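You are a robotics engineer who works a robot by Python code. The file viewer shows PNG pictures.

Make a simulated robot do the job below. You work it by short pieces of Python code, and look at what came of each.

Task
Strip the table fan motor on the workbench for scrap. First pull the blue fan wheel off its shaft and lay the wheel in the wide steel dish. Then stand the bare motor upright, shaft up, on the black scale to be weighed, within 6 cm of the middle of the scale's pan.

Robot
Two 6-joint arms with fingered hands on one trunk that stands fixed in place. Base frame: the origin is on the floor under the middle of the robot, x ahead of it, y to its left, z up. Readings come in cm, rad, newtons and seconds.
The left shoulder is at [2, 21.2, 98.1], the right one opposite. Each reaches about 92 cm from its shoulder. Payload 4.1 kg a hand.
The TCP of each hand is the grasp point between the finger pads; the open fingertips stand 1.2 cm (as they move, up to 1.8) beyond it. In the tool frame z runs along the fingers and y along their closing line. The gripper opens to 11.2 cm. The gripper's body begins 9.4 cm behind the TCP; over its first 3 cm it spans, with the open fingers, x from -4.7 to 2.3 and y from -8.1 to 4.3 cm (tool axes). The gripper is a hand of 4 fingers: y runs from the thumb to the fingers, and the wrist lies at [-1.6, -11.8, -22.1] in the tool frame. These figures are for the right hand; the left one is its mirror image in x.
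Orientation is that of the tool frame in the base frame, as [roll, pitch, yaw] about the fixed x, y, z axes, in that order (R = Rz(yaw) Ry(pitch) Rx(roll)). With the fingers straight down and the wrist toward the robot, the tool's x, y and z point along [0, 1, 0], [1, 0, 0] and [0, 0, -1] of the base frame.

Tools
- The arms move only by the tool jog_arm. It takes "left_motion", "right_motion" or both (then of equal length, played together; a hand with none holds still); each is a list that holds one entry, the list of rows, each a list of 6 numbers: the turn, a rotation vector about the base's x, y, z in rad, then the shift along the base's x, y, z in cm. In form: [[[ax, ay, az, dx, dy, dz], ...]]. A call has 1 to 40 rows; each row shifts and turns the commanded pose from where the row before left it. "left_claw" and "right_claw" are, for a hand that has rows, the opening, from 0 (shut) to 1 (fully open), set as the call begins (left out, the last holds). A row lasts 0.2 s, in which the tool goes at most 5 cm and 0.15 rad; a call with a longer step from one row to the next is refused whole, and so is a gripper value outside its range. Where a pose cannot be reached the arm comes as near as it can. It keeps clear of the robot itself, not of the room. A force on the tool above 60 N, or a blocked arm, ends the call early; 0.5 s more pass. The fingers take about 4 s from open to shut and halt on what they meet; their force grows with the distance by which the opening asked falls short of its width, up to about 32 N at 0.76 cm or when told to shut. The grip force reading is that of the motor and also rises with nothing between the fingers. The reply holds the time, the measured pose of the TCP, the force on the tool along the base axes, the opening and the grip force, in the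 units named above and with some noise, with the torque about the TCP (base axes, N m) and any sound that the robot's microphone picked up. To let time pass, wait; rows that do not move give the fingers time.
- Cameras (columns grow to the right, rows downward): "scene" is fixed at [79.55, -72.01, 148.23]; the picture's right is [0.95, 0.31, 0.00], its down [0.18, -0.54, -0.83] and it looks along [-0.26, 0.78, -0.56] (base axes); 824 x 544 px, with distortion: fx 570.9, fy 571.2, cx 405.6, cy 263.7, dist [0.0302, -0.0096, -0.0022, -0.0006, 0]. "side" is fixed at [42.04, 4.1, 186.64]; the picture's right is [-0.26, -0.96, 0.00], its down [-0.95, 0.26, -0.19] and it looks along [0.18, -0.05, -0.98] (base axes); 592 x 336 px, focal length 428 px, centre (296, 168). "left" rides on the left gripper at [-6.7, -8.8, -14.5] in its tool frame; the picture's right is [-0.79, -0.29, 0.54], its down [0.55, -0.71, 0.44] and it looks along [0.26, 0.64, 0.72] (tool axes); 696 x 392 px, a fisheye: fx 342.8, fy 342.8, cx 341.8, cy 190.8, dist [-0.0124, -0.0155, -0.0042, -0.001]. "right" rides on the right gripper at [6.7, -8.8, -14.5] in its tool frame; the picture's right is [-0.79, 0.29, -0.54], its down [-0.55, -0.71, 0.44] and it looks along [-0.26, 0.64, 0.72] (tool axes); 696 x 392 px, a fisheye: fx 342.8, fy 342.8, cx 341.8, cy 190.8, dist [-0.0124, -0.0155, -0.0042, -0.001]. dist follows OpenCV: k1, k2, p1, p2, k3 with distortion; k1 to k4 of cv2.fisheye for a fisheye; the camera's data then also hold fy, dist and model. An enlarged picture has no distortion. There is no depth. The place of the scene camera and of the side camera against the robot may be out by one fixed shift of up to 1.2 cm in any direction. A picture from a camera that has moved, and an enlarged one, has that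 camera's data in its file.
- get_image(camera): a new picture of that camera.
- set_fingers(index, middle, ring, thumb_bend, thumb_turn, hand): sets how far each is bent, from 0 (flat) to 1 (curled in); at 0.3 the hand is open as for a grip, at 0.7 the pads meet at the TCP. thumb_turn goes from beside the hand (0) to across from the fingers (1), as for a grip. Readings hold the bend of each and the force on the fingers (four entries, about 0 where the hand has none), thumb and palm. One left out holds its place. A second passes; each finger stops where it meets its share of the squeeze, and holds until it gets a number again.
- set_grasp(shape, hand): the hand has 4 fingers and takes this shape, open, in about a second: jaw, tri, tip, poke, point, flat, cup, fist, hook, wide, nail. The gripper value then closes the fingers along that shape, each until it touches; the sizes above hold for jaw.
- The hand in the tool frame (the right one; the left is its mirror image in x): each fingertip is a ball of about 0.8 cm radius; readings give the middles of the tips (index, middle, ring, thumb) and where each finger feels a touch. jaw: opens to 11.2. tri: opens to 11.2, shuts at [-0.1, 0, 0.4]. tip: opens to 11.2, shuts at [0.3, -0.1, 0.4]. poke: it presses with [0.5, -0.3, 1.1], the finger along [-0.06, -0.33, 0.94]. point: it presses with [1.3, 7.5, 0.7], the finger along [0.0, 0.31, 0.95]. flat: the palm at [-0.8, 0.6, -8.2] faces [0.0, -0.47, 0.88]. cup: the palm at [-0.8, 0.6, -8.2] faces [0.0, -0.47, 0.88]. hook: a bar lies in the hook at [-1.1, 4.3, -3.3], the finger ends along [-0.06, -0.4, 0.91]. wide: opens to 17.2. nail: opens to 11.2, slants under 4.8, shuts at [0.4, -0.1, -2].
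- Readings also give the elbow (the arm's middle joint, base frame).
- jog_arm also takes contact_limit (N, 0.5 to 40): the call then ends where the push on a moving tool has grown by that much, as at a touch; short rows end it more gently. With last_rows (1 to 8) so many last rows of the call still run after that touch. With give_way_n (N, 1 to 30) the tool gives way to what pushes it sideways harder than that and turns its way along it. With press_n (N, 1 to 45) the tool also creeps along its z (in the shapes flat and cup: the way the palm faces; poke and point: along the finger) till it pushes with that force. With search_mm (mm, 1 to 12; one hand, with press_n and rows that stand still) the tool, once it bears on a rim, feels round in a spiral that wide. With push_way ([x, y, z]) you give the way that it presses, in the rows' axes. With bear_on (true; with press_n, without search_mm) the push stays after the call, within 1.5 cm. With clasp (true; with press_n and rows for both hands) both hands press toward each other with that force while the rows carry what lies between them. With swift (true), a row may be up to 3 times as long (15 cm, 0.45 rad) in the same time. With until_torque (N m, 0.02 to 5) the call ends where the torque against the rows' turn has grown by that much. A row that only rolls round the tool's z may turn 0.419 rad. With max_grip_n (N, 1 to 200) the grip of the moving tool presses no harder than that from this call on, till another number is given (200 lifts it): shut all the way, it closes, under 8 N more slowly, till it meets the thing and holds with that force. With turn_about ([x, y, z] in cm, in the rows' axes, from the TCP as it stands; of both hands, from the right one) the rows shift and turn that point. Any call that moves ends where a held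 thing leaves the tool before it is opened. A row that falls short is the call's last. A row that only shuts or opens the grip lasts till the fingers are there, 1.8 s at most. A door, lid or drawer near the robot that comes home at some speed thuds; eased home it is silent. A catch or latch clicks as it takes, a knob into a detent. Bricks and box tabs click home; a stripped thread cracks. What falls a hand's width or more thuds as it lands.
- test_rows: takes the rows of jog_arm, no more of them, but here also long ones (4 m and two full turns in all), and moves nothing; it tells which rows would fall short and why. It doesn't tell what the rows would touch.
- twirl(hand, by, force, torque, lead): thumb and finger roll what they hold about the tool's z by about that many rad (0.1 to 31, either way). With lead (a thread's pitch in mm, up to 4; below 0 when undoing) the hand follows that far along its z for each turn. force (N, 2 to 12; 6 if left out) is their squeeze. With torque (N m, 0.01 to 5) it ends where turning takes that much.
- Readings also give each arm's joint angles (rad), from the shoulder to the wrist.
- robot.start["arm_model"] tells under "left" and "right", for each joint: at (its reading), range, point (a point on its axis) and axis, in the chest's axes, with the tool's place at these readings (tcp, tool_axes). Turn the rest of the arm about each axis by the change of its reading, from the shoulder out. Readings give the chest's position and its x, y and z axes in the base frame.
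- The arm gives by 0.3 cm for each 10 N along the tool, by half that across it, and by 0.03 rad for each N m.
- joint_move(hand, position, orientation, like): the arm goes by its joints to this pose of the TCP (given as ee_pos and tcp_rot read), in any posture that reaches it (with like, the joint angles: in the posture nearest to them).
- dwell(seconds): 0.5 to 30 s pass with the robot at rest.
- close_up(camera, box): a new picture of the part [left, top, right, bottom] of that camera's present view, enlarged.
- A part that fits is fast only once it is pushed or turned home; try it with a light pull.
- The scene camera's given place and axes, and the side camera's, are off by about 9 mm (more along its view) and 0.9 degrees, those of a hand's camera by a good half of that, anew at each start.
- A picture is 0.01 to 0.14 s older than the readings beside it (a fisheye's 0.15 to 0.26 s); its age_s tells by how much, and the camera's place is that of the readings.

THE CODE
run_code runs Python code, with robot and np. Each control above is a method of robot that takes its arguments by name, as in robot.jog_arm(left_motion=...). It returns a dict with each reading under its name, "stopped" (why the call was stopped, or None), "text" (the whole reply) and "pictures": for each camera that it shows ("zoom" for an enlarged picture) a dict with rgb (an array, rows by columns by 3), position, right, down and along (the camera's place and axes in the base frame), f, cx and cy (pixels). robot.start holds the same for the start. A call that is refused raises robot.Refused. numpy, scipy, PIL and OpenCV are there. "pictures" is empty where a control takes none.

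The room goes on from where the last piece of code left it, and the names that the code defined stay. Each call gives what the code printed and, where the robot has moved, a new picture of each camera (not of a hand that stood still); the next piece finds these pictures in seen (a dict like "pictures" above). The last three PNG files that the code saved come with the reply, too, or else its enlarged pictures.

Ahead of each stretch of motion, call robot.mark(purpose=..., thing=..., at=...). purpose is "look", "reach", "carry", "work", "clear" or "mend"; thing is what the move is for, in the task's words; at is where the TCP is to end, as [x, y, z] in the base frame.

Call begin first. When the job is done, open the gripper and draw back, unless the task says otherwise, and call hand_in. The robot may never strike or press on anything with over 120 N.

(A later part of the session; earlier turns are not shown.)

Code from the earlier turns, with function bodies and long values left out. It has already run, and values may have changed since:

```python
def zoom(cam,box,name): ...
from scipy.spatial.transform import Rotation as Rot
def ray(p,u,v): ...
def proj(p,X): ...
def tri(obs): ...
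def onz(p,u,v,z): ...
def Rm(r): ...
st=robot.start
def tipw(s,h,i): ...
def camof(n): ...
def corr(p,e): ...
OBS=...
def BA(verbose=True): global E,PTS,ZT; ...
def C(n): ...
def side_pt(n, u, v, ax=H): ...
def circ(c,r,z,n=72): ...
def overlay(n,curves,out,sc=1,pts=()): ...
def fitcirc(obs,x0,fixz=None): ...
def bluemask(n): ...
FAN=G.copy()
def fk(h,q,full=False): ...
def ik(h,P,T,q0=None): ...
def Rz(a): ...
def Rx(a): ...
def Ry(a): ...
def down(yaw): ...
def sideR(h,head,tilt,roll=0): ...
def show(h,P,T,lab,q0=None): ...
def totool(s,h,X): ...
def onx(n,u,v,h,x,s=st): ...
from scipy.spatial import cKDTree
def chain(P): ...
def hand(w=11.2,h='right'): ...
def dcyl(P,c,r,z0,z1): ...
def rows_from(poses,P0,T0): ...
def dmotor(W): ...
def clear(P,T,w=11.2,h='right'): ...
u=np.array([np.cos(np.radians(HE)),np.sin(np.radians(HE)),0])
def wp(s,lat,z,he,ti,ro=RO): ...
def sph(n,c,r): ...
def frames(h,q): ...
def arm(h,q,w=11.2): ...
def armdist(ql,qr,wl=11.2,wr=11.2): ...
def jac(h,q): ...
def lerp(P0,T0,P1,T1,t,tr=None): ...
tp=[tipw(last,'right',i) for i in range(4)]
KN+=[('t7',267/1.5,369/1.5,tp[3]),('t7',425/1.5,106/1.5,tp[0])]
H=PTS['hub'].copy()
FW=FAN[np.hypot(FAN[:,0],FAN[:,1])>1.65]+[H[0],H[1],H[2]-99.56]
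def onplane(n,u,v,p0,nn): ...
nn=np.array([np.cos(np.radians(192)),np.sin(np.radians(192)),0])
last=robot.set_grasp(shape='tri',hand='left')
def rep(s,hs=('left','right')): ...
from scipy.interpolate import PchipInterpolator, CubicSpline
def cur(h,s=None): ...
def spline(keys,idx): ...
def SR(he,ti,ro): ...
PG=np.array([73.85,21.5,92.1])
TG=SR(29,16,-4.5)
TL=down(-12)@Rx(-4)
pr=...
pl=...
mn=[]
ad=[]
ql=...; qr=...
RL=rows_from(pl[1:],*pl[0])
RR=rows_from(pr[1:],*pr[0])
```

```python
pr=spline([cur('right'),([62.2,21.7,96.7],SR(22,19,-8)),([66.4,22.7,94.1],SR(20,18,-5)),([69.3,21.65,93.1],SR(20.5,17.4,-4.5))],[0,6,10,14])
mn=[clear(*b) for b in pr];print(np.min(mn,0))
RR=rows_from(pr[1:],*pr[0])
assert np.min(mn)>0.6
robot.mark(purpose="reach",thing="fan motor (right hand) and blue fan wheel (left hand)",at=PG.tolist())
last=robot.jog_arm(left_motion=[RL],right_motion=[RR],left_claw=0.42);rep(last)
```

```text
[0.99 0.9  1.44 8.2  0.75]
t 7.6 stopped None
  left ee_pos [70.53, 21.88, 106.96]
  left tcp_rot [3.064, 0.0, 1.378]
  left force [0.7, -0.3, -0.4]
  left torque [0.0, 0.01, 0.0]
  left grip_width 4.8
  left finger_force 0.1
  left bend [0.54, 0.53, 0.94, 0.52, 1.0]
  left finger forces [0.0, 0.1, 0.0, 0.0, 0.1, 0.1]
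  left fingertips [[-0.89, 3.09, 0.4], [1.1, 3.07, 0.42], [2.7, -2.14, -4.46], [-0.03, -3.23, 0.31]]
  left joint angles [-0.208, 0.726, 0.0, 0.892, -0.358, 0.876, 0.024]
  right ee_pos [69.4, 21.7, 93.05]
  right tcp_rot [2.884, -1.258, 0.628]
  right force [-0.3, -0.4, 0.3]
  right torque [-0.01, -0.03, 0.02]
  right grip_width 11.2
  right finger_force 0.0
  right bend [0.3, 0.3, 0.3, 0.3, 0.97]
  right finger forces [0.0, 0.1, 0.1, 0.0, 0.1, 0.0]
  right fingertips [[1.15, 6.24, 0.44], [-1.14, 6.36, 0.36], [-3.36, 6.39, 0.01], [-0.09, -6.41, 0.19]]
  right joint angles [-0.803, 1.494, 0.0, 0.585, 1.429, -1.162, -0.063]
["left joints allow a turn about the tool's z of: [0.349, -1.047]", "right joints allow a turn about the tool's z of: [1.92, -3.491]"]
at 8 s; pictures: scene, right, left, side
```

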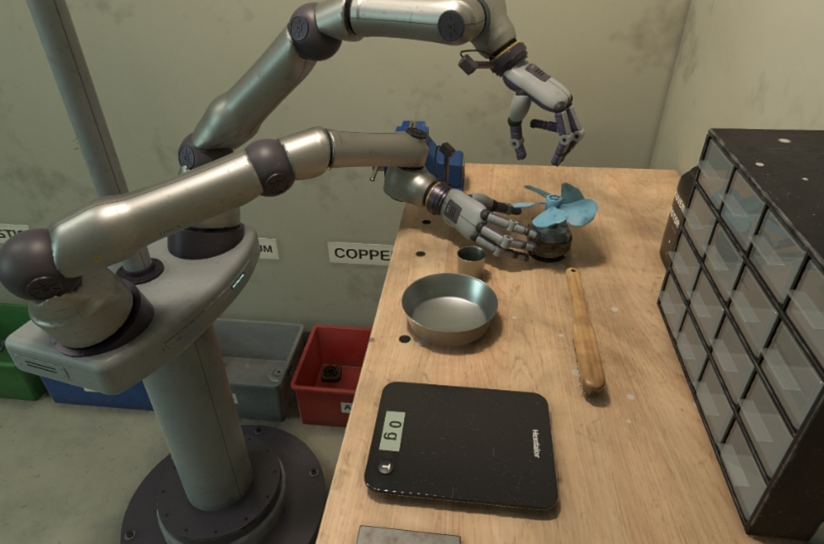

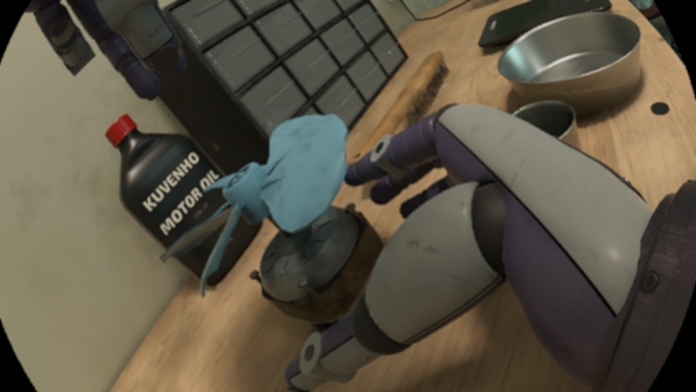

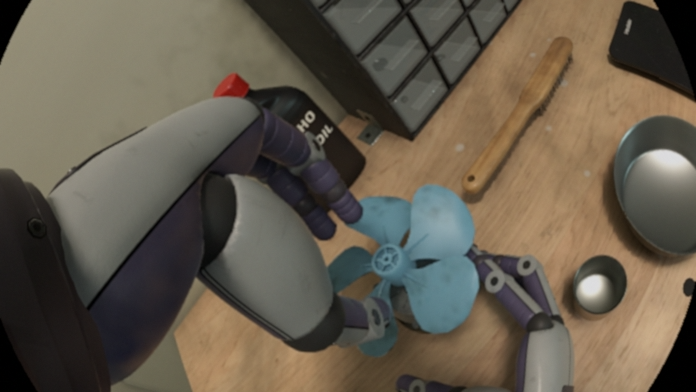

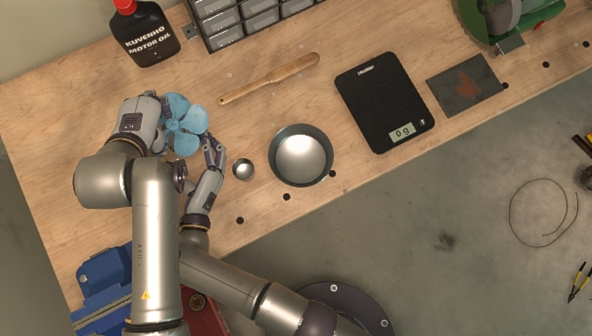

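```python
stB=last
zoom("right",[190,130,390,330],"r6");zoom("left",[300,170,470,340],"l5");zoom("scene",[450,120,620,285],"s8")
cv=[circ(H,3.6,88.0),circ(H,4.1,90.4),circ(H,4.1,92.4),circ(H,1.25,H[2])]
tl=[tipw(last,'left',i) for i in range(4)];tp=[tipw(last,'right',i) for i in range(4)]
overlay('r6',cv,'o1.png',1.3,[H]);overlay('l5',cv[3:]+[sph('l5',c,.8) for c in tl],'o2.png',1.3,[H]);overlay('s8',[sph('s8',c,.8) for c in tl+tp],'o3.png',1.3,[H])
```

```text
r6 (696, 696, 3) {'position': array([ 54.76,  26.25, 102.89]), 'right': array([-0.57, -0.59, -0.57]), 'down': array([-0.01,  0.7 , -0.71]), 'along': array([ 0.82, -0.4 , -0.41]), 'f': 1054.0, 'cx': 537.2, 'cy': 203.3, 'age_s': 0.237}
l5 (696, 696, 3) {'position': array([ 59.77,  17.26, 120.85]), 'right': array([-0.39, -0.73, -0.56]), 'down': array([-0.56,  0.67, -0.49]), 'along': array([ 0.73,  0.12, -0.67]), 'f': 1247.3, 'cx': 165.1, 'cy': 79.5, 'age_s': 0.191}
s8 (543, 824, 3) {'position': array([ 79.55, -72.01, 148.23]), 'right': array([0.95, 0.31, 0.  ]), 'down': array([ 0.18, -0.54, -0.83]), 'along': array([-0.26,  0.78, -0.56]), 'f': 1883.8, 'cx': -13.8, 'cy': 472.2, 'age_s': 0.104}
at 8 s; pictures: o1.png, o2.png, o3.png
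```

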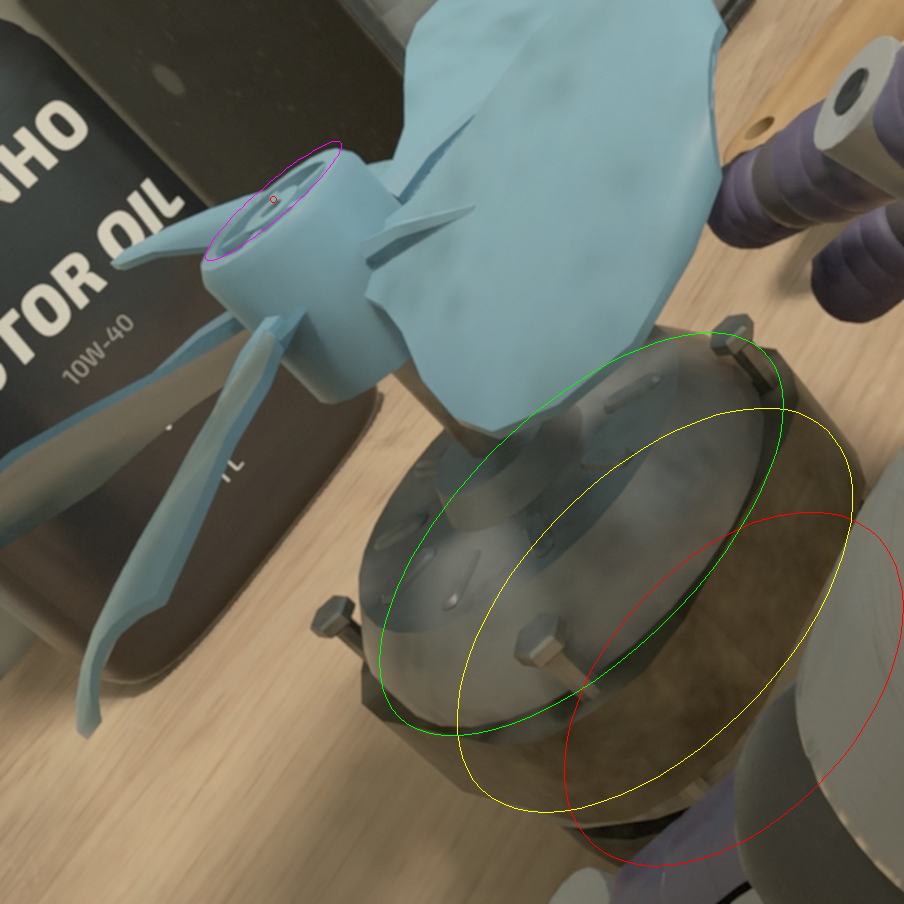

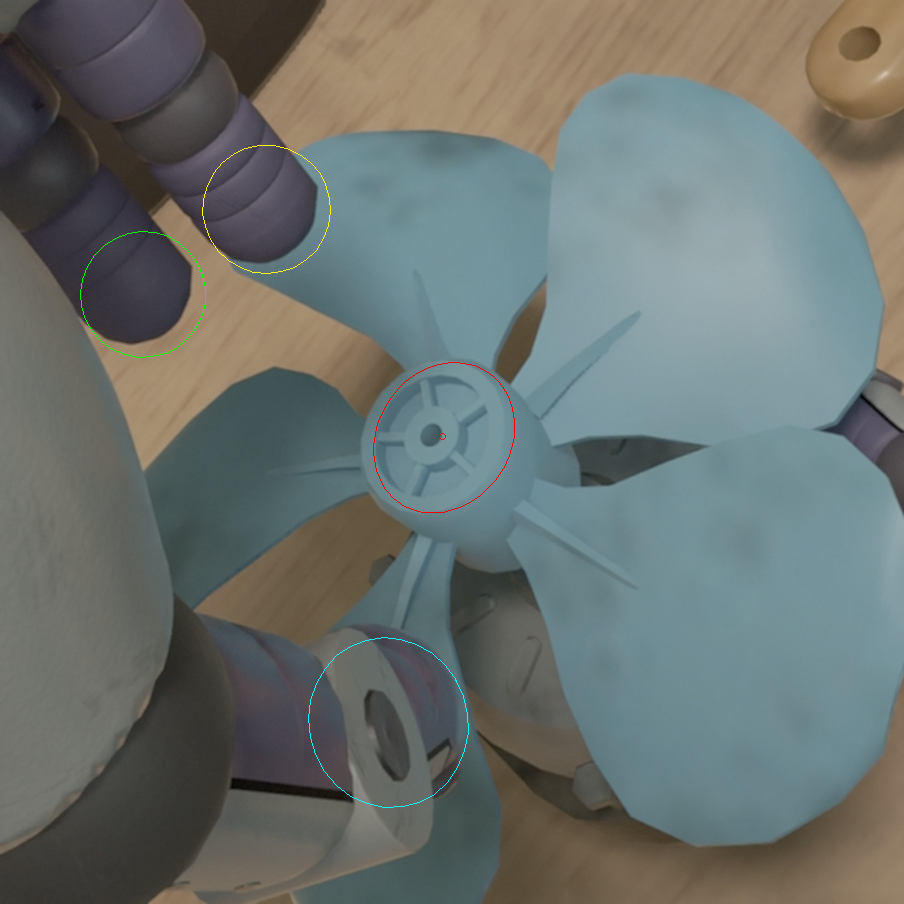

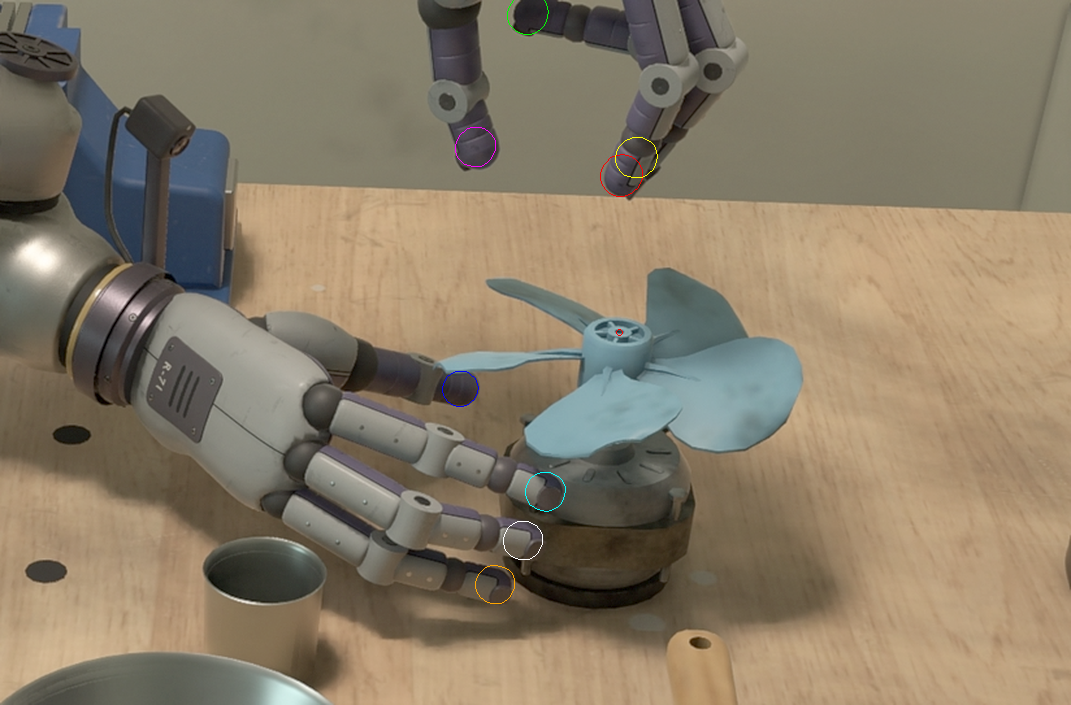

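```python
OBS['hub']+=[('r6',270/1.3,208/1.3),('l5',431/1.3,435/1.3)];OBS['bh']+=[('r6',759/1.3,129/1.3),('l5',859/1.3,43/1.3)]
OBS['b1'].append(('r6',730/1.3,333/1.3));OBS['b2'].append(('r6',537/1.3,636/1.3))
KN+=[('l5',260/1.3,205/1.3,tl[0]),('l5',135/1.3,287/1.3,tl[1]),('s8',477/1.3,149/1.3,tl[3]),('s8',460/1.3,388/1.3,tp[3])]
BA()
H=PTS['hub'].copy();FW=FAN[np.hypot(FAN[:,0],FAN[:,1])>1.65]+[H[0],H[1],H[2]-99.56];KT=cKDTree(FW)
TG=SR(28,16,-4.5);PG=np.array([H[0],H[1],92.05])-0.3*u
pr=spline([cur('right'),([72,21.3,92.4],SR(24.5,16.5,-4.5)),(PG,TG)],[0,5,10])
pl=spline([cur('left'),([73,21.75,104],TL),([H[0]-.1,H[1],101.6],TL)],[0,5,10])
print(np.min([clear(*b) for b in pr],0))
robot.mark(purpose="reach",thing="fan motor (right hand) and blue fan wheel (left hand)",at=PG.tolist())
last=robot.jog_arm(left_motion=[rows_from(pl[1:],*pl[0])],right_motion=[rows_from(pr[1:],*pr[0])],contact_limit=5);rep(last)
if last['stopped'] is None and max(last['right_finger forces'])<1:
    last=robot.jog_arm(right_motion=[[[0]*6]],right_claw=0.0);rep(last,['right'])
```

```text
b1 l1 [-0.07  0.08 -0.07]
kn s3 [-0.   -0.01 -0.01]
kn s3 [0.15 0.1  0.04]
kn s4 [-0.08  0.    0.15]
kn s4 [0.01 0.01 0.01]
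kn l2 [0.07 0.06 0.09]
kn l2 [0.03 0.1  0.09]
kn r2 [-0.04 -0.1  -0.01]
kn r2 [ 0.01 -0.06  0.04]
kn t7 [-0.02 -0.1  -0.02]
kn t7 [0.05 0.02 0.01]
kn l5 [-0.01  0.   -0.01]
kn l5 [-0.05 -0.   -0.05]
kn s8 [-0.14  0.02  0.08]
kn s8 [-0.05 -0.    0.01]
cost 30.59642322243345 ZT 87.91057877417613 sd [0.09 0.07 0.05 0.08]
scene [-0.21  0.81  0.52] [ 0.13 -1.2   0.43]
side [0.57 0.06 0.01] [-0.08  0.18  0.18]
left [-0.39  0.2  -0.65] [ 0.36 -0.01  0.07]
right [-0.11 -0.18 -0.54] [ 0.12 -0.37  0.09]
hub [74.21 21.6  99.41]
bh [79.55 10.84 91.96]
h1 [49.34 25.66 87.91]
h2 [51.78 13.89 87.92]
h3 [54.26  2.14 87.91]
h4 [56.67 -9.62 87.91]
p1 [86.87  7.76 87.88]
p2 [71.8   0.67 87.91]
p3 [ 51.88 -11.27  87.92]
p4 [77.26 17.74 87.92]
T [ 62.51 -33.36  89.84]
b1 [72.   18.18 93.45]
p5 [79.43 -1.36 87.83]
b2 [70.74 23.88 93.5 ]
[0.4  0.77 0.37 8.86 0.39]
t 10.8 stopped None
  left ee_pos [74.02, 21.59, 101.35]
  left tcp_rot [3.074, 0.005, 1.361]
  left force [0.8, -1.1, -1.0]
  left torque [-0.02, 0.0, 0.01]
  left grip_width 4.8
  left finger_force 0.1
  left bend [0.54, 0.53, 0.94, 0.52, 1.0]
  left finger forces [0.0, 0.0, 0.1, 0.0, 0.0, 0.0]
  left fingertips [[-0.89, 3.09, 0.4], [1.1, 3.07, 0.42], [2.7, -2.14, -4.46], [-0.03, -3.23, 0.31]]
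  left joint angles [-0.166, 0.88, 0.0, 0.749, -0.311, 0.86, -0.045]
  right ee_pos [73.91, 21.4, 92.12]
  right tcp_rot [2.887, -1.277, 0.757]
  right force [0.5, -0.8, 0.2]
  right torque [-0.02, -0.03, -0.02]
  right grip_width 11.2
  right finger_force 0.1
  right bend [0.3, 0.3, 0.3, 0.3, 0.97]
  right finger forces [0.1, 0.1, 0.1, 0.0, 0.0, 0.0]
  right fingertips [[1.15, 6.24, 0.44], [-1.14, 6.36, 0.36], [-3.36, 6.39, 0.01], [-0.09, -6.41, 0.19]]
  right joint angles [-0.717, 1.518, 0.0, 0.525, 1.363, -0.955, -0.079]
["left joints allow a turn about the tool's z of: [0.175, -1.047]", "right joints allow a turn about the tool's z of: [0.698, -3.84]"]
t 13.1 stopped None
  right ee_pos [73.9, 21.58, 92.06]
  right tcp_rot [2.882, -1.276, 0.763]
  right force [-0.4, 2.2, 1.3]
  right torque [-0.13, -0.05, 0.01]
  right grip_width 7.27
  right finger_force 32.6
  right bend [0.44, 0.42, 0.47, 0.46, 0.99]
  right finger forces [17.1, 10.7, 3.3, 0.0, 30.4, 0.0]
  right fingertips [[1.05, 4.42, 0.54], [-1.08, 4.68, 0.45], [-3.21, 4.03, -0.01], [0.04, -4.5, 0.24]]
  right joint angles [-0.717, 1.52, 0.0, 0.522, 1.363, -0.955, -0.082]
['left_mean force: [-0.16, -0.08, -0.07]', 'right_mean force: [0.13, 0.51, 0.1]', 'right_touch: [[0.78, 4.0, 0.44], [-0.88, 4.21, 0.62], [-2.97, 3.56, 0.02], [0.02, -4.02, -0.03]]', "right joints allow a turn about the tool's z of: [0.698, -3.84]"]
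at 13 s; pictures: scene, right, left, side
```

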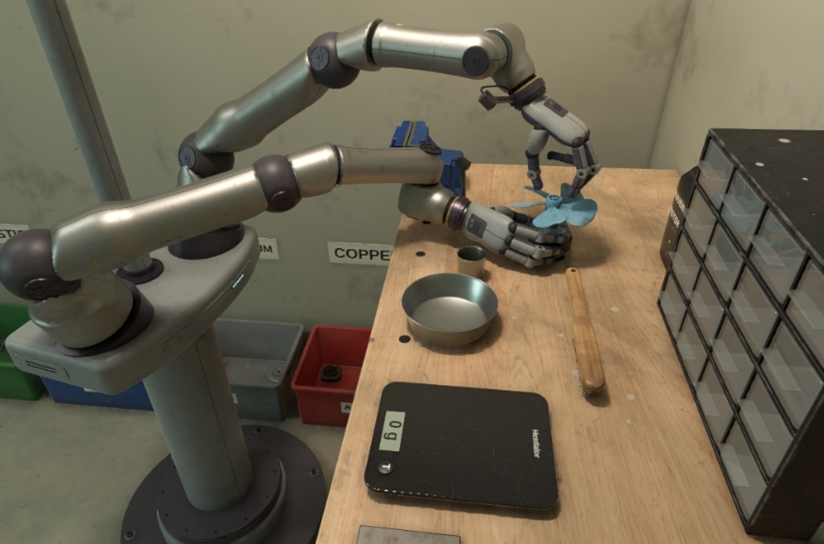

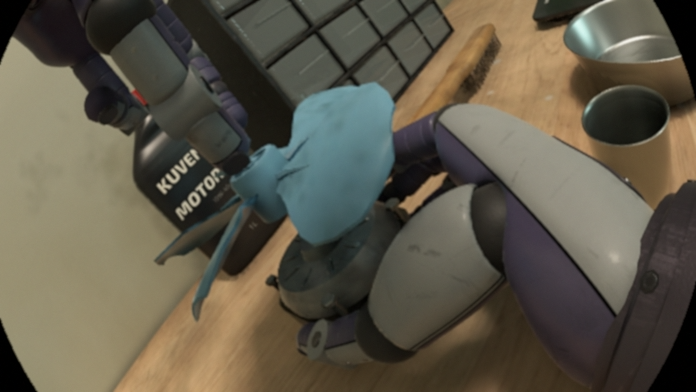

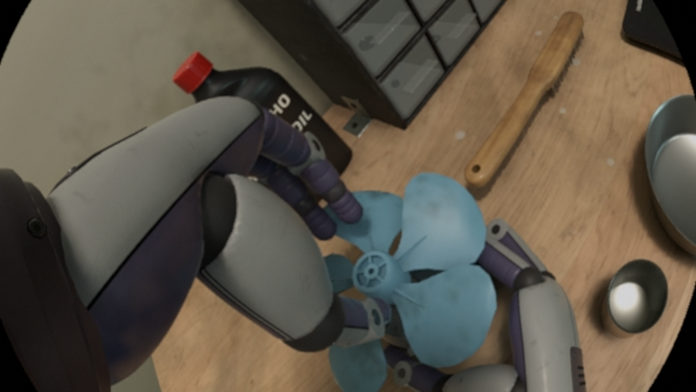

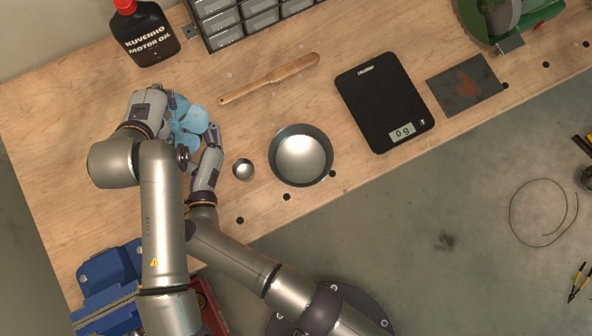

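```python
stC=last
zoom("right",[160,80,330,250],"r7");zoom("left",[290,180,450,350],"l6");zoom("scene",[490,150,620,270],"s9")
tl=[tipw(last,'left',i) for i in range(4)];print(tl)
cv=[circ(H,1.25,H[2])]
overlay('r7',cv+[sph('r7',c,.8) for c in tl],'o1.png',1.3,[H]);overlay('l6',cv+[sph('l6',c,.8) for c in tl],'o2.png',1.3,[H]);overlay('s9',[circ(H,3.6,ZT)]+[sph('s9',c,.8) for c in tl],'o3.png',1.3,[H])
```

```text
r7 (696, 696, 3) {'position': array([ 58.71,  23.96, 101.86]), 'right': array([-0.48, -0.65, -0.59]), 'down': array([-0.1,  0.7, -0.7]), 'along': array([ 0.87, -0.28, -0.4 ]), 'f': 1194.7, 'cx': 737.0, 'cy': 456.5, 'age_s': 0.236}
l6 (696, 696, 3) {'position': array([ 63.3 ,  17.17, 115.43]), 'right': array([-0.41, -0.73, -0.55]), 'down': array([-0.55,  0.68, -0.49]), 'along': array([ 0.73,  0.11, -0.68]), 'f': 1250.3, 'cx': 228.6, 'cy': 40.6, 'age_s': 0.19}
s9 (543, 824, 3) {'position': array([ 79.55, -72.01, 148.23]), 'right': array([0.95, 0.31, 0.  ]), 'down': array([ 0.18, -0.54, -0.83]), 'along': array([-0.26,  0.78, -0.56]), 'f': 2589.1, 'cx': -263.7, 'cy': 513.7, 'age_s': 0.069}
[array([ 77.01,  20.16, 101.42]), array([ 77.4 ,  22.11, 101.39]), array([ 72.33,  24.85, 105.9 ]), array([ 71.01,  22.31, 101.08])]
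at 13 s; pictures: o1.png, o2.png, o3.png
```

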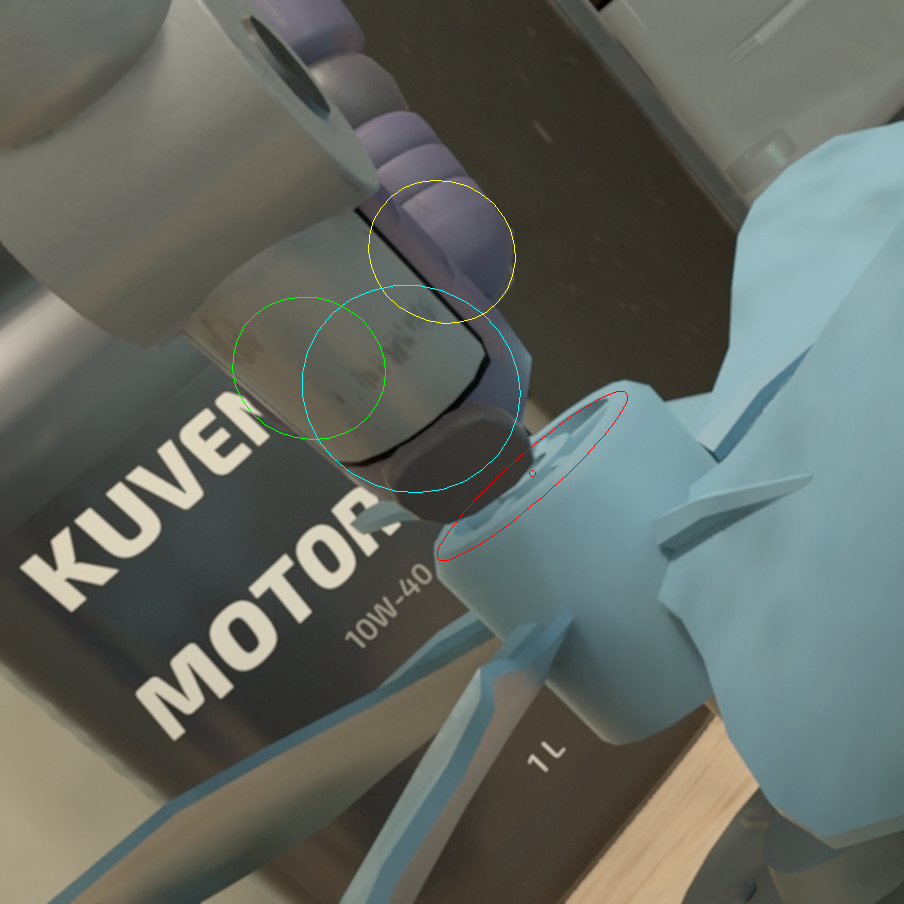

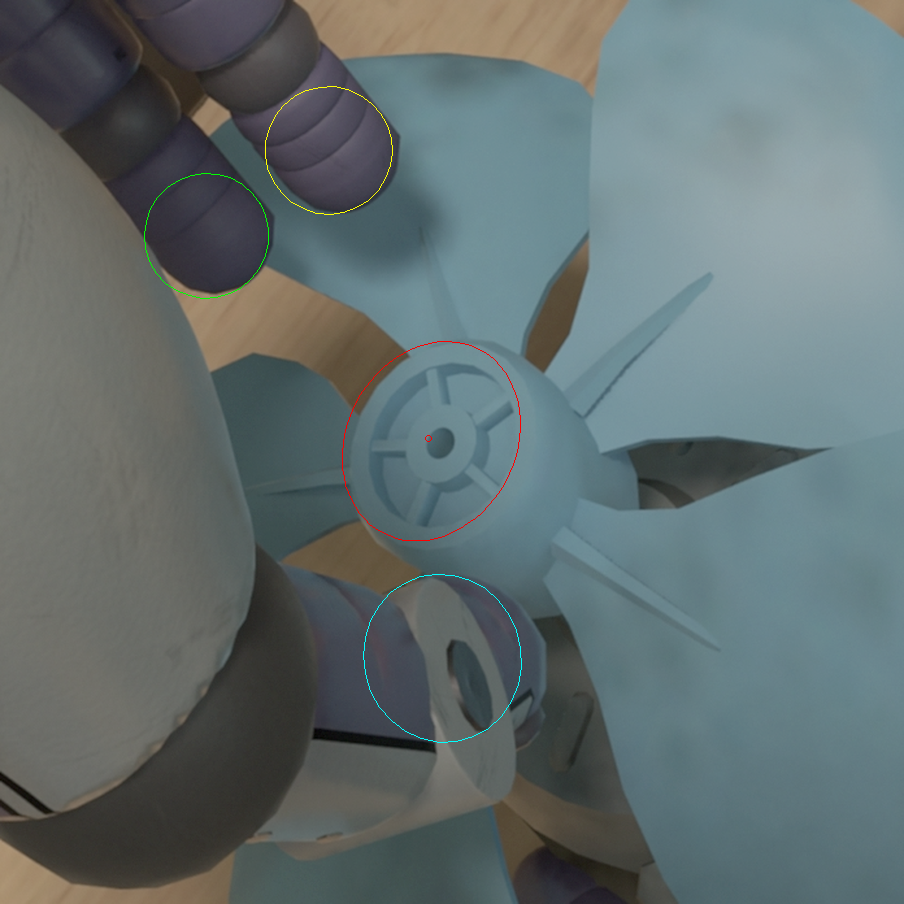

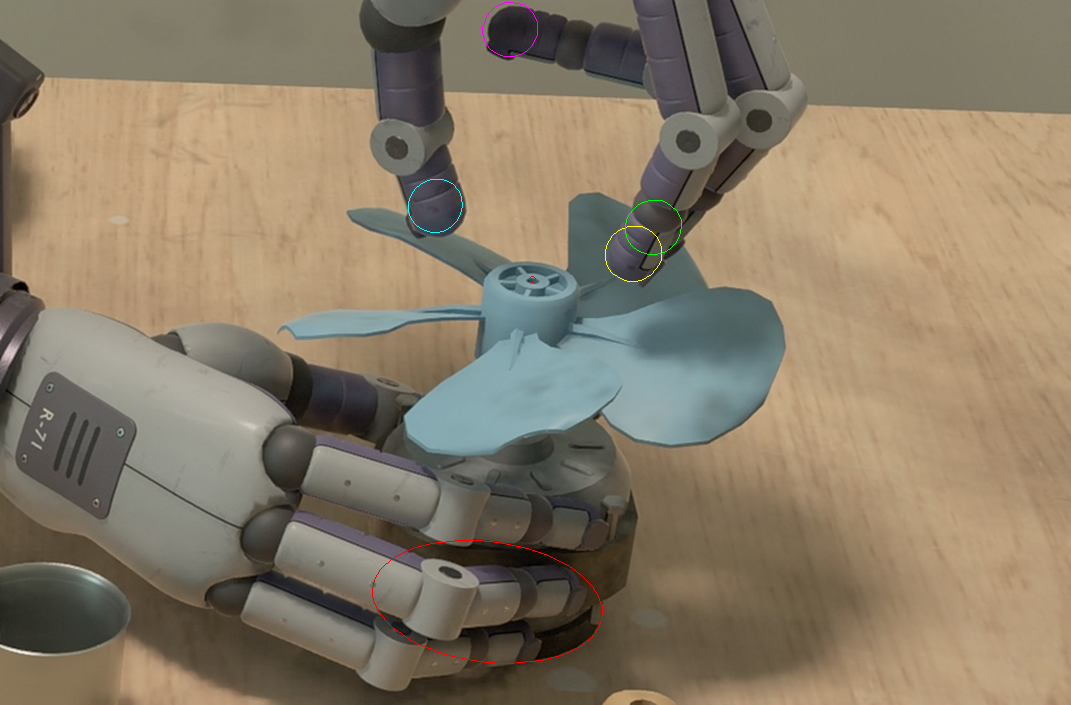

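```python
print(tri([(C('l6'),440/1.3,442/1.3),(C('s9'),532/1.3,281/1.3),(C('r7'),530/1.3,468/1.3)]))
P,T=cur('left');TL=down(-12)@Rx(-3)
tgt=np.array([74.25,21.45,99.0])
pl=spline([(P,T),([74.22,21.47,100.3],TL),(tgt,TL)],[0,4,11])
robot.mark(purpose="reach",thing="blue fan wheel",at=tgt.tolist())
last=robot.jog_arm(left_motion=[rows_from(pl[1:],*pl[0])],left_claw=0.30,contact_limit=3);rep(last)
```

```text
(array([74.15, 21.55, 99.41]), [array([-0.06, -0.03, -0.05]), array([ 0.04, -0.01, -0.02]), array([0.02, 0.04, 0.06])])
t 15.2 stopped stopped in row 8 (left hand): the force on the tool changed by as much as was asked; the commanded pose now lies on the row's line, as far along as the tool got
  left ee_pos [74.39, 21.3, 100.04]
  left tcp_rot [3.087, -0.007, 1.362]
  left force [-0.5, 0.5, 2.0]
  left torque [0.03, -0.03, 0.02]
  left grip_width 3.2
  left finger_force 0.0
  left bend [0.58, 0.58, 0.94, 0.59, 1.0]
  left finger forces [0.0, 1.7, 0.1, 0.0, 0.1, 0.0]
  left fingertips [[-0.78, 2.5, 0.54], [1.11, 2.43, 0.32], [2.7, -2.14, -4.46], [0.06, -2.43, 0.27]]
  left joint angles [-0.166, 0.888, 0.0, 0.785, -0.335, 0.831, -0.026]
  right ee_pos [74.03, 21.55, 92.06]
  right tcp_rot [2.876, -1.275, 0.766]
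  right force [-0.2, -0.1, 0.3]
  right torque [-0.14, -0.02, -0.05]
  right grip_width 7.16
  right finger_force 31.5
  right bend [0.44, 0.42, 0.47, 0.47, 0.99]
  right finger forces [17.4, 11.4, 3.9, 0.1, 30.1, 0.0]
  right fingertips [[1.05, 4.42, 0.54], [-1.08, 4.68, 0.45], [-3.26, 4.1, 0.15], [0.04, -4.5, 0.24]]
  right joint angles [-0.717, 1.52, 0.0, 0.524, 1.361, -0.955, -0.08]
['left_touch: [-, [0.9, 2.54, 1.26], -, -]', 'right_touch: [[0.73, 3.92, 0.43], [-0.9, 4.25, 0.63], [-2.9, 3.57, -0.03], [0.05, -3.94, -0.09]]', "left joints allow a turn about the tool's z of: [0.175, -1.047]", "stopped in row 8 (left hand): the force on the tool changed by as much as was asked; the commanded pose now lies on the row's line, as far along as the tool got"]
at 15 s; pictures: scene, left, side
```

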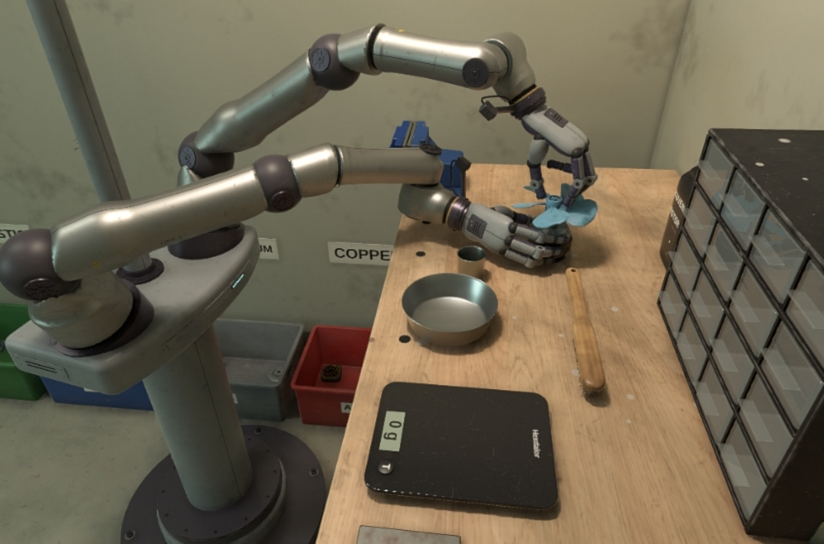

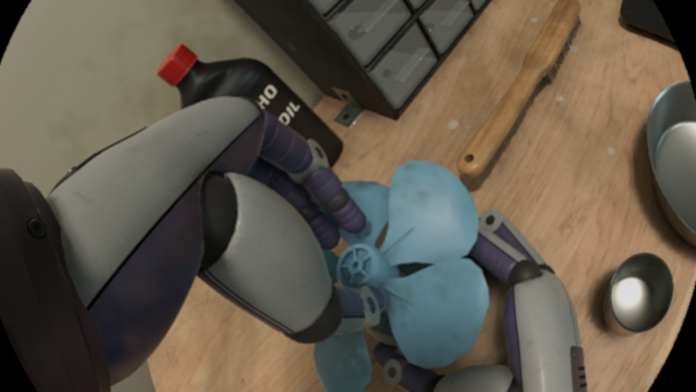

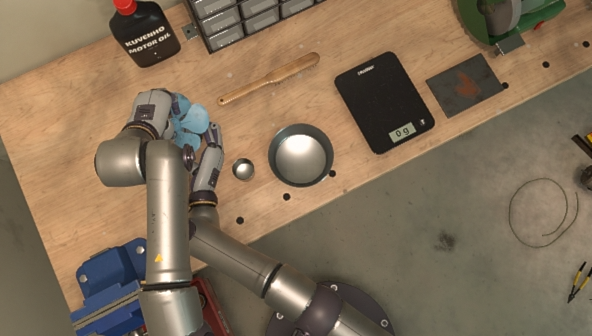

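```python
stD=last;H=np.array([74.17,21.55,99.41])
zoom("right",[160,80,330,250],"r8");zoom("left",[300,190,430,330],"l7");zoom("scene",[505,160,605,235],"sa")
tl=[tipw(last,'left',i) for i in range(4)]
P,T=cur('left');tc=P+T@[0.9,2.54,1.26]
def pol(X): d=X-H;return round(np.hypot(d[0],d[1]),2),round(np.degrees(np.arctan2(d[1],d[0]))),round(X[2],2)
print([pol(x) for x in tl],pol(tc))
overlay('r8',[],'o1.png',1.3,[H,tc]);overlay('l7',[],'o2.png',1.3,[H,tc]);overlay('sa',[],'o3.png',1.3,[H,tc])
```

```text
r8 (696, 696, 3) {'position': array([ 58.69,  23.9 , 101.96]), 'right': array([-0.48, -0.65, -0.59]), 'down': array([-0.09,  0.7 , -0.71]), 'along': array([ 0.87, -0.28, -0.4 ]), 'f': 1194.7, 'cx': 737.0, 'cy': 456.5, 'age_s': 0.236}
l7 (696, 696, 3) {'position': array([ 63.65,  16.7 , 113.95]), 'right': array([-0.41, -0.72, -0.56]), 'down': array([-0.56,  0.69, -0.47]), 'along': array([ 0.72,  0.12, -0.68]), 'f': 1565.6, 'cx': 230.3, 'cy': 3.3, 'age_s': 0.191}
sa (543, 824, 3) {'position': array([ 79.55, -72.01, 148.23]), 'right': array([0.95, 0.31, 0.  ]), 'down': array([ 0.18, -0.54, -0.83]), 'along': array([-0.26,  0.78, -0.56]), 'f': 4138.6, 'cx': -668.0, 'cy': 748.9, 'age_s': 0.103}
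[(np.float64(2.96), -31, np.float64(99.63)), (np.float64(2.86), 7, np.float64(99.86)), (np.float64(3.25), 119, np.float64(104.4)), (np.float64(2.15), 172, np.float64(99.64))] (np.float64(2.96), 2, np.float64(98.93))
at 15 s; pictures: o1.png, o2.png, o3.png
```

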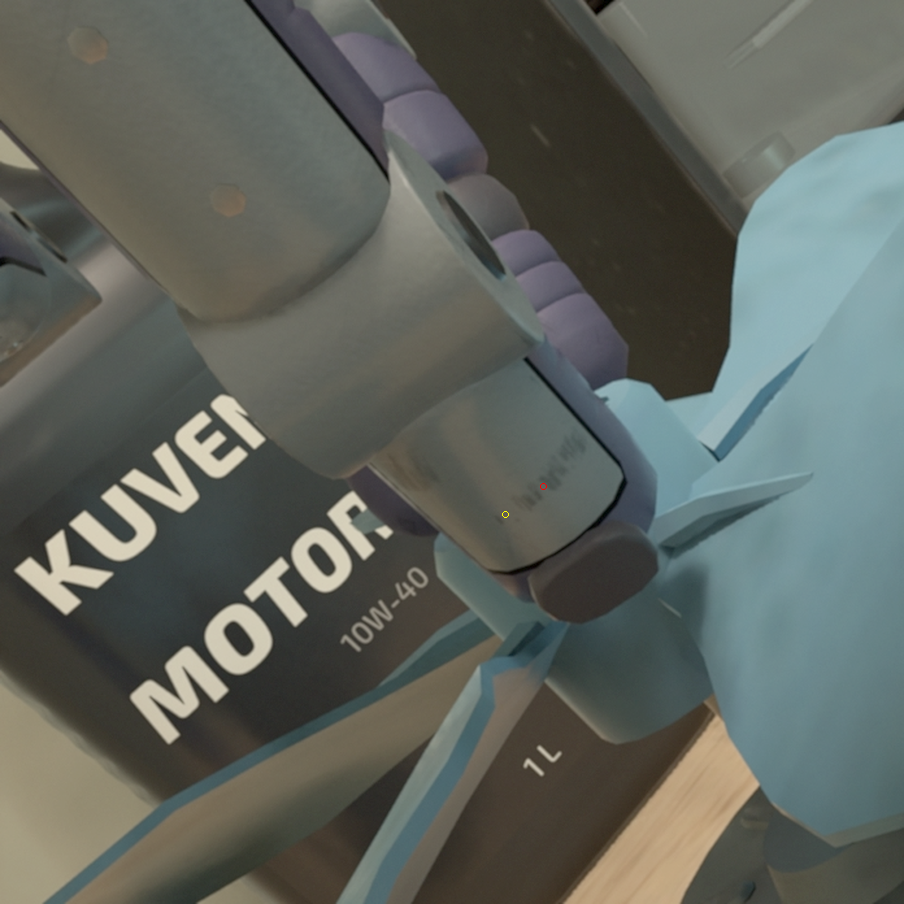

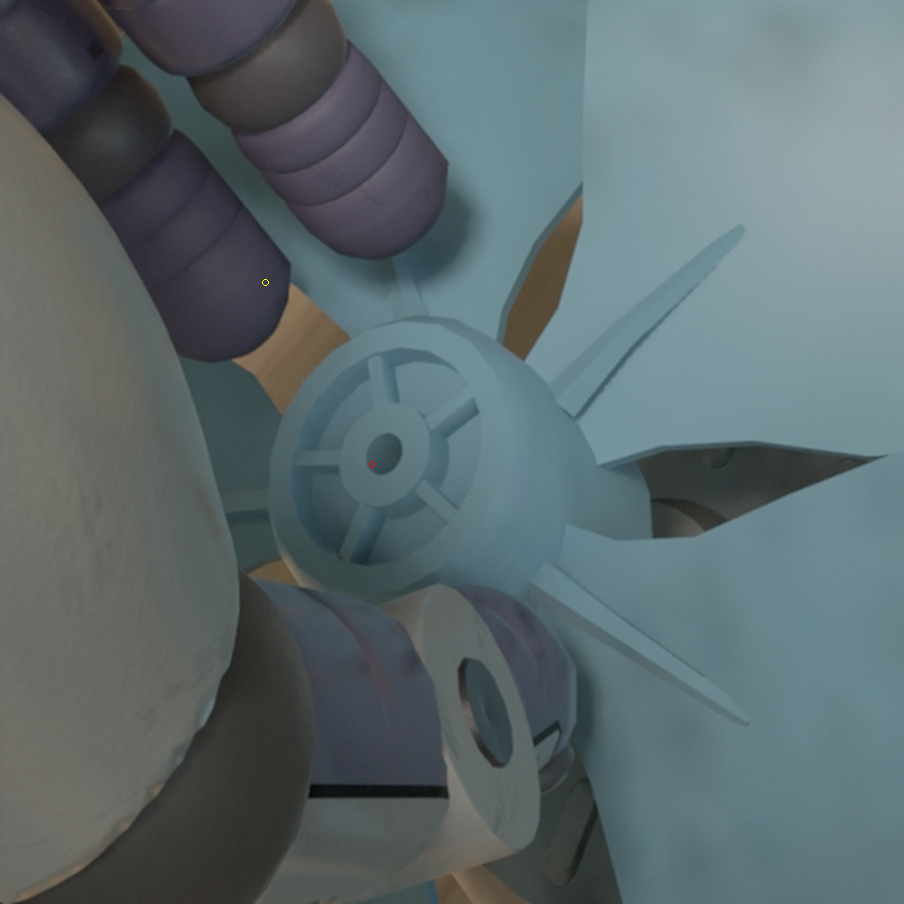

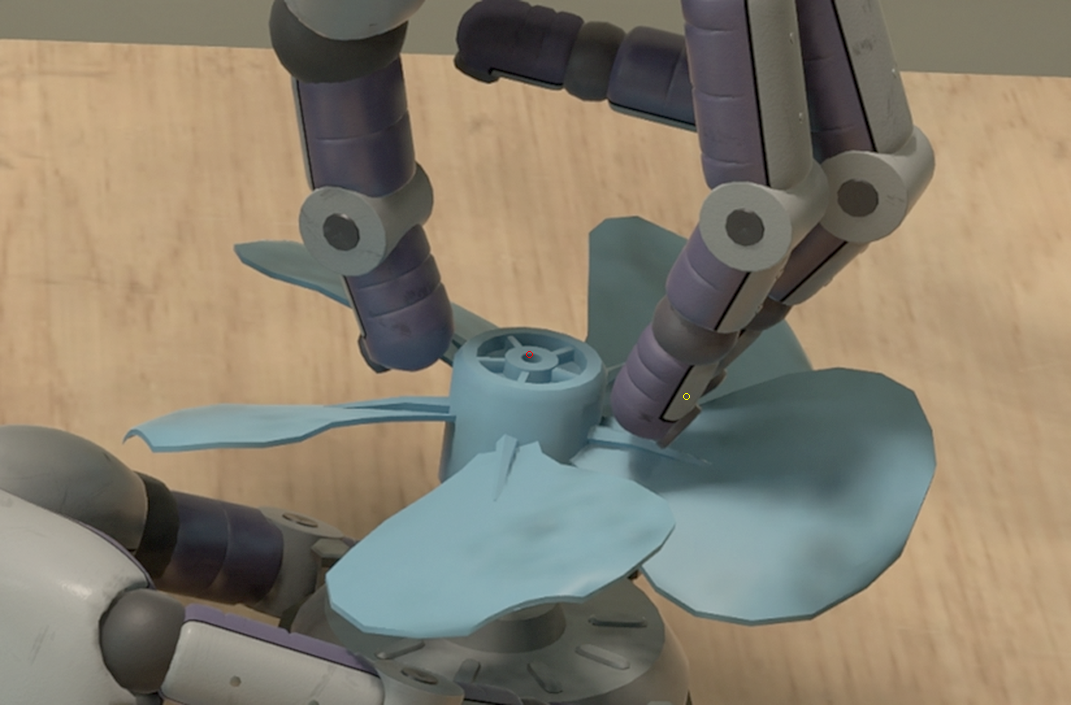

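```python
P,T=cur('left');print(totool(last,'left',onz(C('l7'),384/1.3,454/1.3,99.41)))
TL=down(-12.5)@Rx(-6)
a=P+[-0.33,0.1,0]
pl=spline([(P,T),(a+[0,0,-.05],TL),(a+[0,0,-1.15],TL)],[0,4,12])
robot.mark(purpose="reach",thing="blue fan wheel",at=(a+[0,0,-.8]).tolist())
last=robot.jog_arm(left_motion=[rows_from(pl[1:],*pl[0])],left_claw=0.245,contact_limit=5);rep(last)
print([pol(tipw(last,'left',i)) for i in range(4)])
zoom("right",[160,80,330,250],"r8");zoom("left",[300,190,430,330],"l7");zoom("scene",[505,160,605,235],"sa")
```

```text
[ 0.06 -0.27  0.62]
t 17.9 stopped stopped in row 11 (left hand): the force on the tool changed by as much as was asked; the commanded pose now lies on the row's line, as far along as the tool got
  left ee_pos [73.98, 21.4, 99.89]
  left tcp_rot [3.031, 0.005, 1.356]
  left force [-0.3, -1.1, 0.8]
  left torque [0.04, -0.02, -0.03]
  left grip_width 2.78
  left finger_force 0.0
  left bend [0.6, 0.61, 0.94, 0.6, 1.0]
  left finger forces [0.1, 1.4, 0.0, 0.1, 0.3, 0.0]
  left fingertips [[-0.79, 2.26, 0.41], [1.2, 2.05, 0.41], [2.7, -2.14, -4.46], [-0.05, -2.3, 0.28]]
  left joint angles [-0.152, 0.819, 0.0, 0.955, -0.342, 0.677, -0.005]
  right ee_pos [74.03, 21.55, 92.06]
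  right tcp_rot [2.861, -1.272, 0.781]
  right force [-0.1, 0.4, 0.6]
  right torque [-0.07, 0.02, 0.01]
  right grip_width 7.16
  right finger_force 32.1
  right bend [0.44, 0.42, 0.47, 0.47, 0.99]
  right finger forces [17.5, 11.3, 3.7, 0.0, 30.2, 0.1]
  right fingertips [[1.05, 4.42, 0.54], [-1.08, 4.68, 0.45], [-3.26, 4.1, 0.15], [0.16, -4.47, 0.33]]
  right joint angles [-0.717, 1.52, 0.0, 0.524, 1.36, -0.956, -0.084]
['left_touch: [-, [0.69, 2.14, 1.3], -, -]', 'right_touch: [[0.85, 3.92, 0.46], [-0.96, 4.24, 0.61], [-2.92, 3.64, 0.13], [-0.09, -4.0, -0.11]]', "left joints allow a turn about the tool's z of: [0.349, -1.222]", "stopped in row 11 (left hand): the force on the tool changed by as much as was asked; the commanded pose now lies on the row's line, as far along as the tool got"]
[(np.float64(2.35), -37, np.float64(99.74)), (np.float64(2.18), 15, np.float64(99.7)), (np.float64(3.76), 125, np.float64(104.07)), (np.float64(2.42), 173, np.float64(99.36))]
r8 (696, 696, 3) {'position': array([ 58.68,  23.94, 101.93]), 'right': array([-0.48, -0.65, -0.58]), 'down': array([-0.09,  0.7 , -0.71]), 'along': array([ 0.87, -0.29, -0.4 ]), 'f': 1194.7, 'cx': 737.0, 'cy': 456.5, 'age_s': 0.227}
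l7 (696, 696, 3) {'position': array([ 62.5 ,  17.07, 113.13]), 'right': array([-0.39, -0.73, -0.56]), 'down': array([-0.53,  0.68, -0.51]), 'along': array([ 0.76,  0.1 , -0.65]), 'f': 1565.6, 'cx': 230.3, 'cy': 3.3, 'age_s': 0.215}
sa (543, 824, 3) {'position': array([ 79.55, -72.01, 148.23]), 'right': array([0.95, 0.31, 0.  ]), 'down': array([ 0.18, -0.54, -0.83]), 'along': array([-0.26,  0.78, -0.56]), 'f': 4138.6, 'cx': -668.0, 'cy': 748.9, 'age_s': 0.061}
at 18 s; pictures: scene, left, side, r8.png, l7.png, sa.png
```

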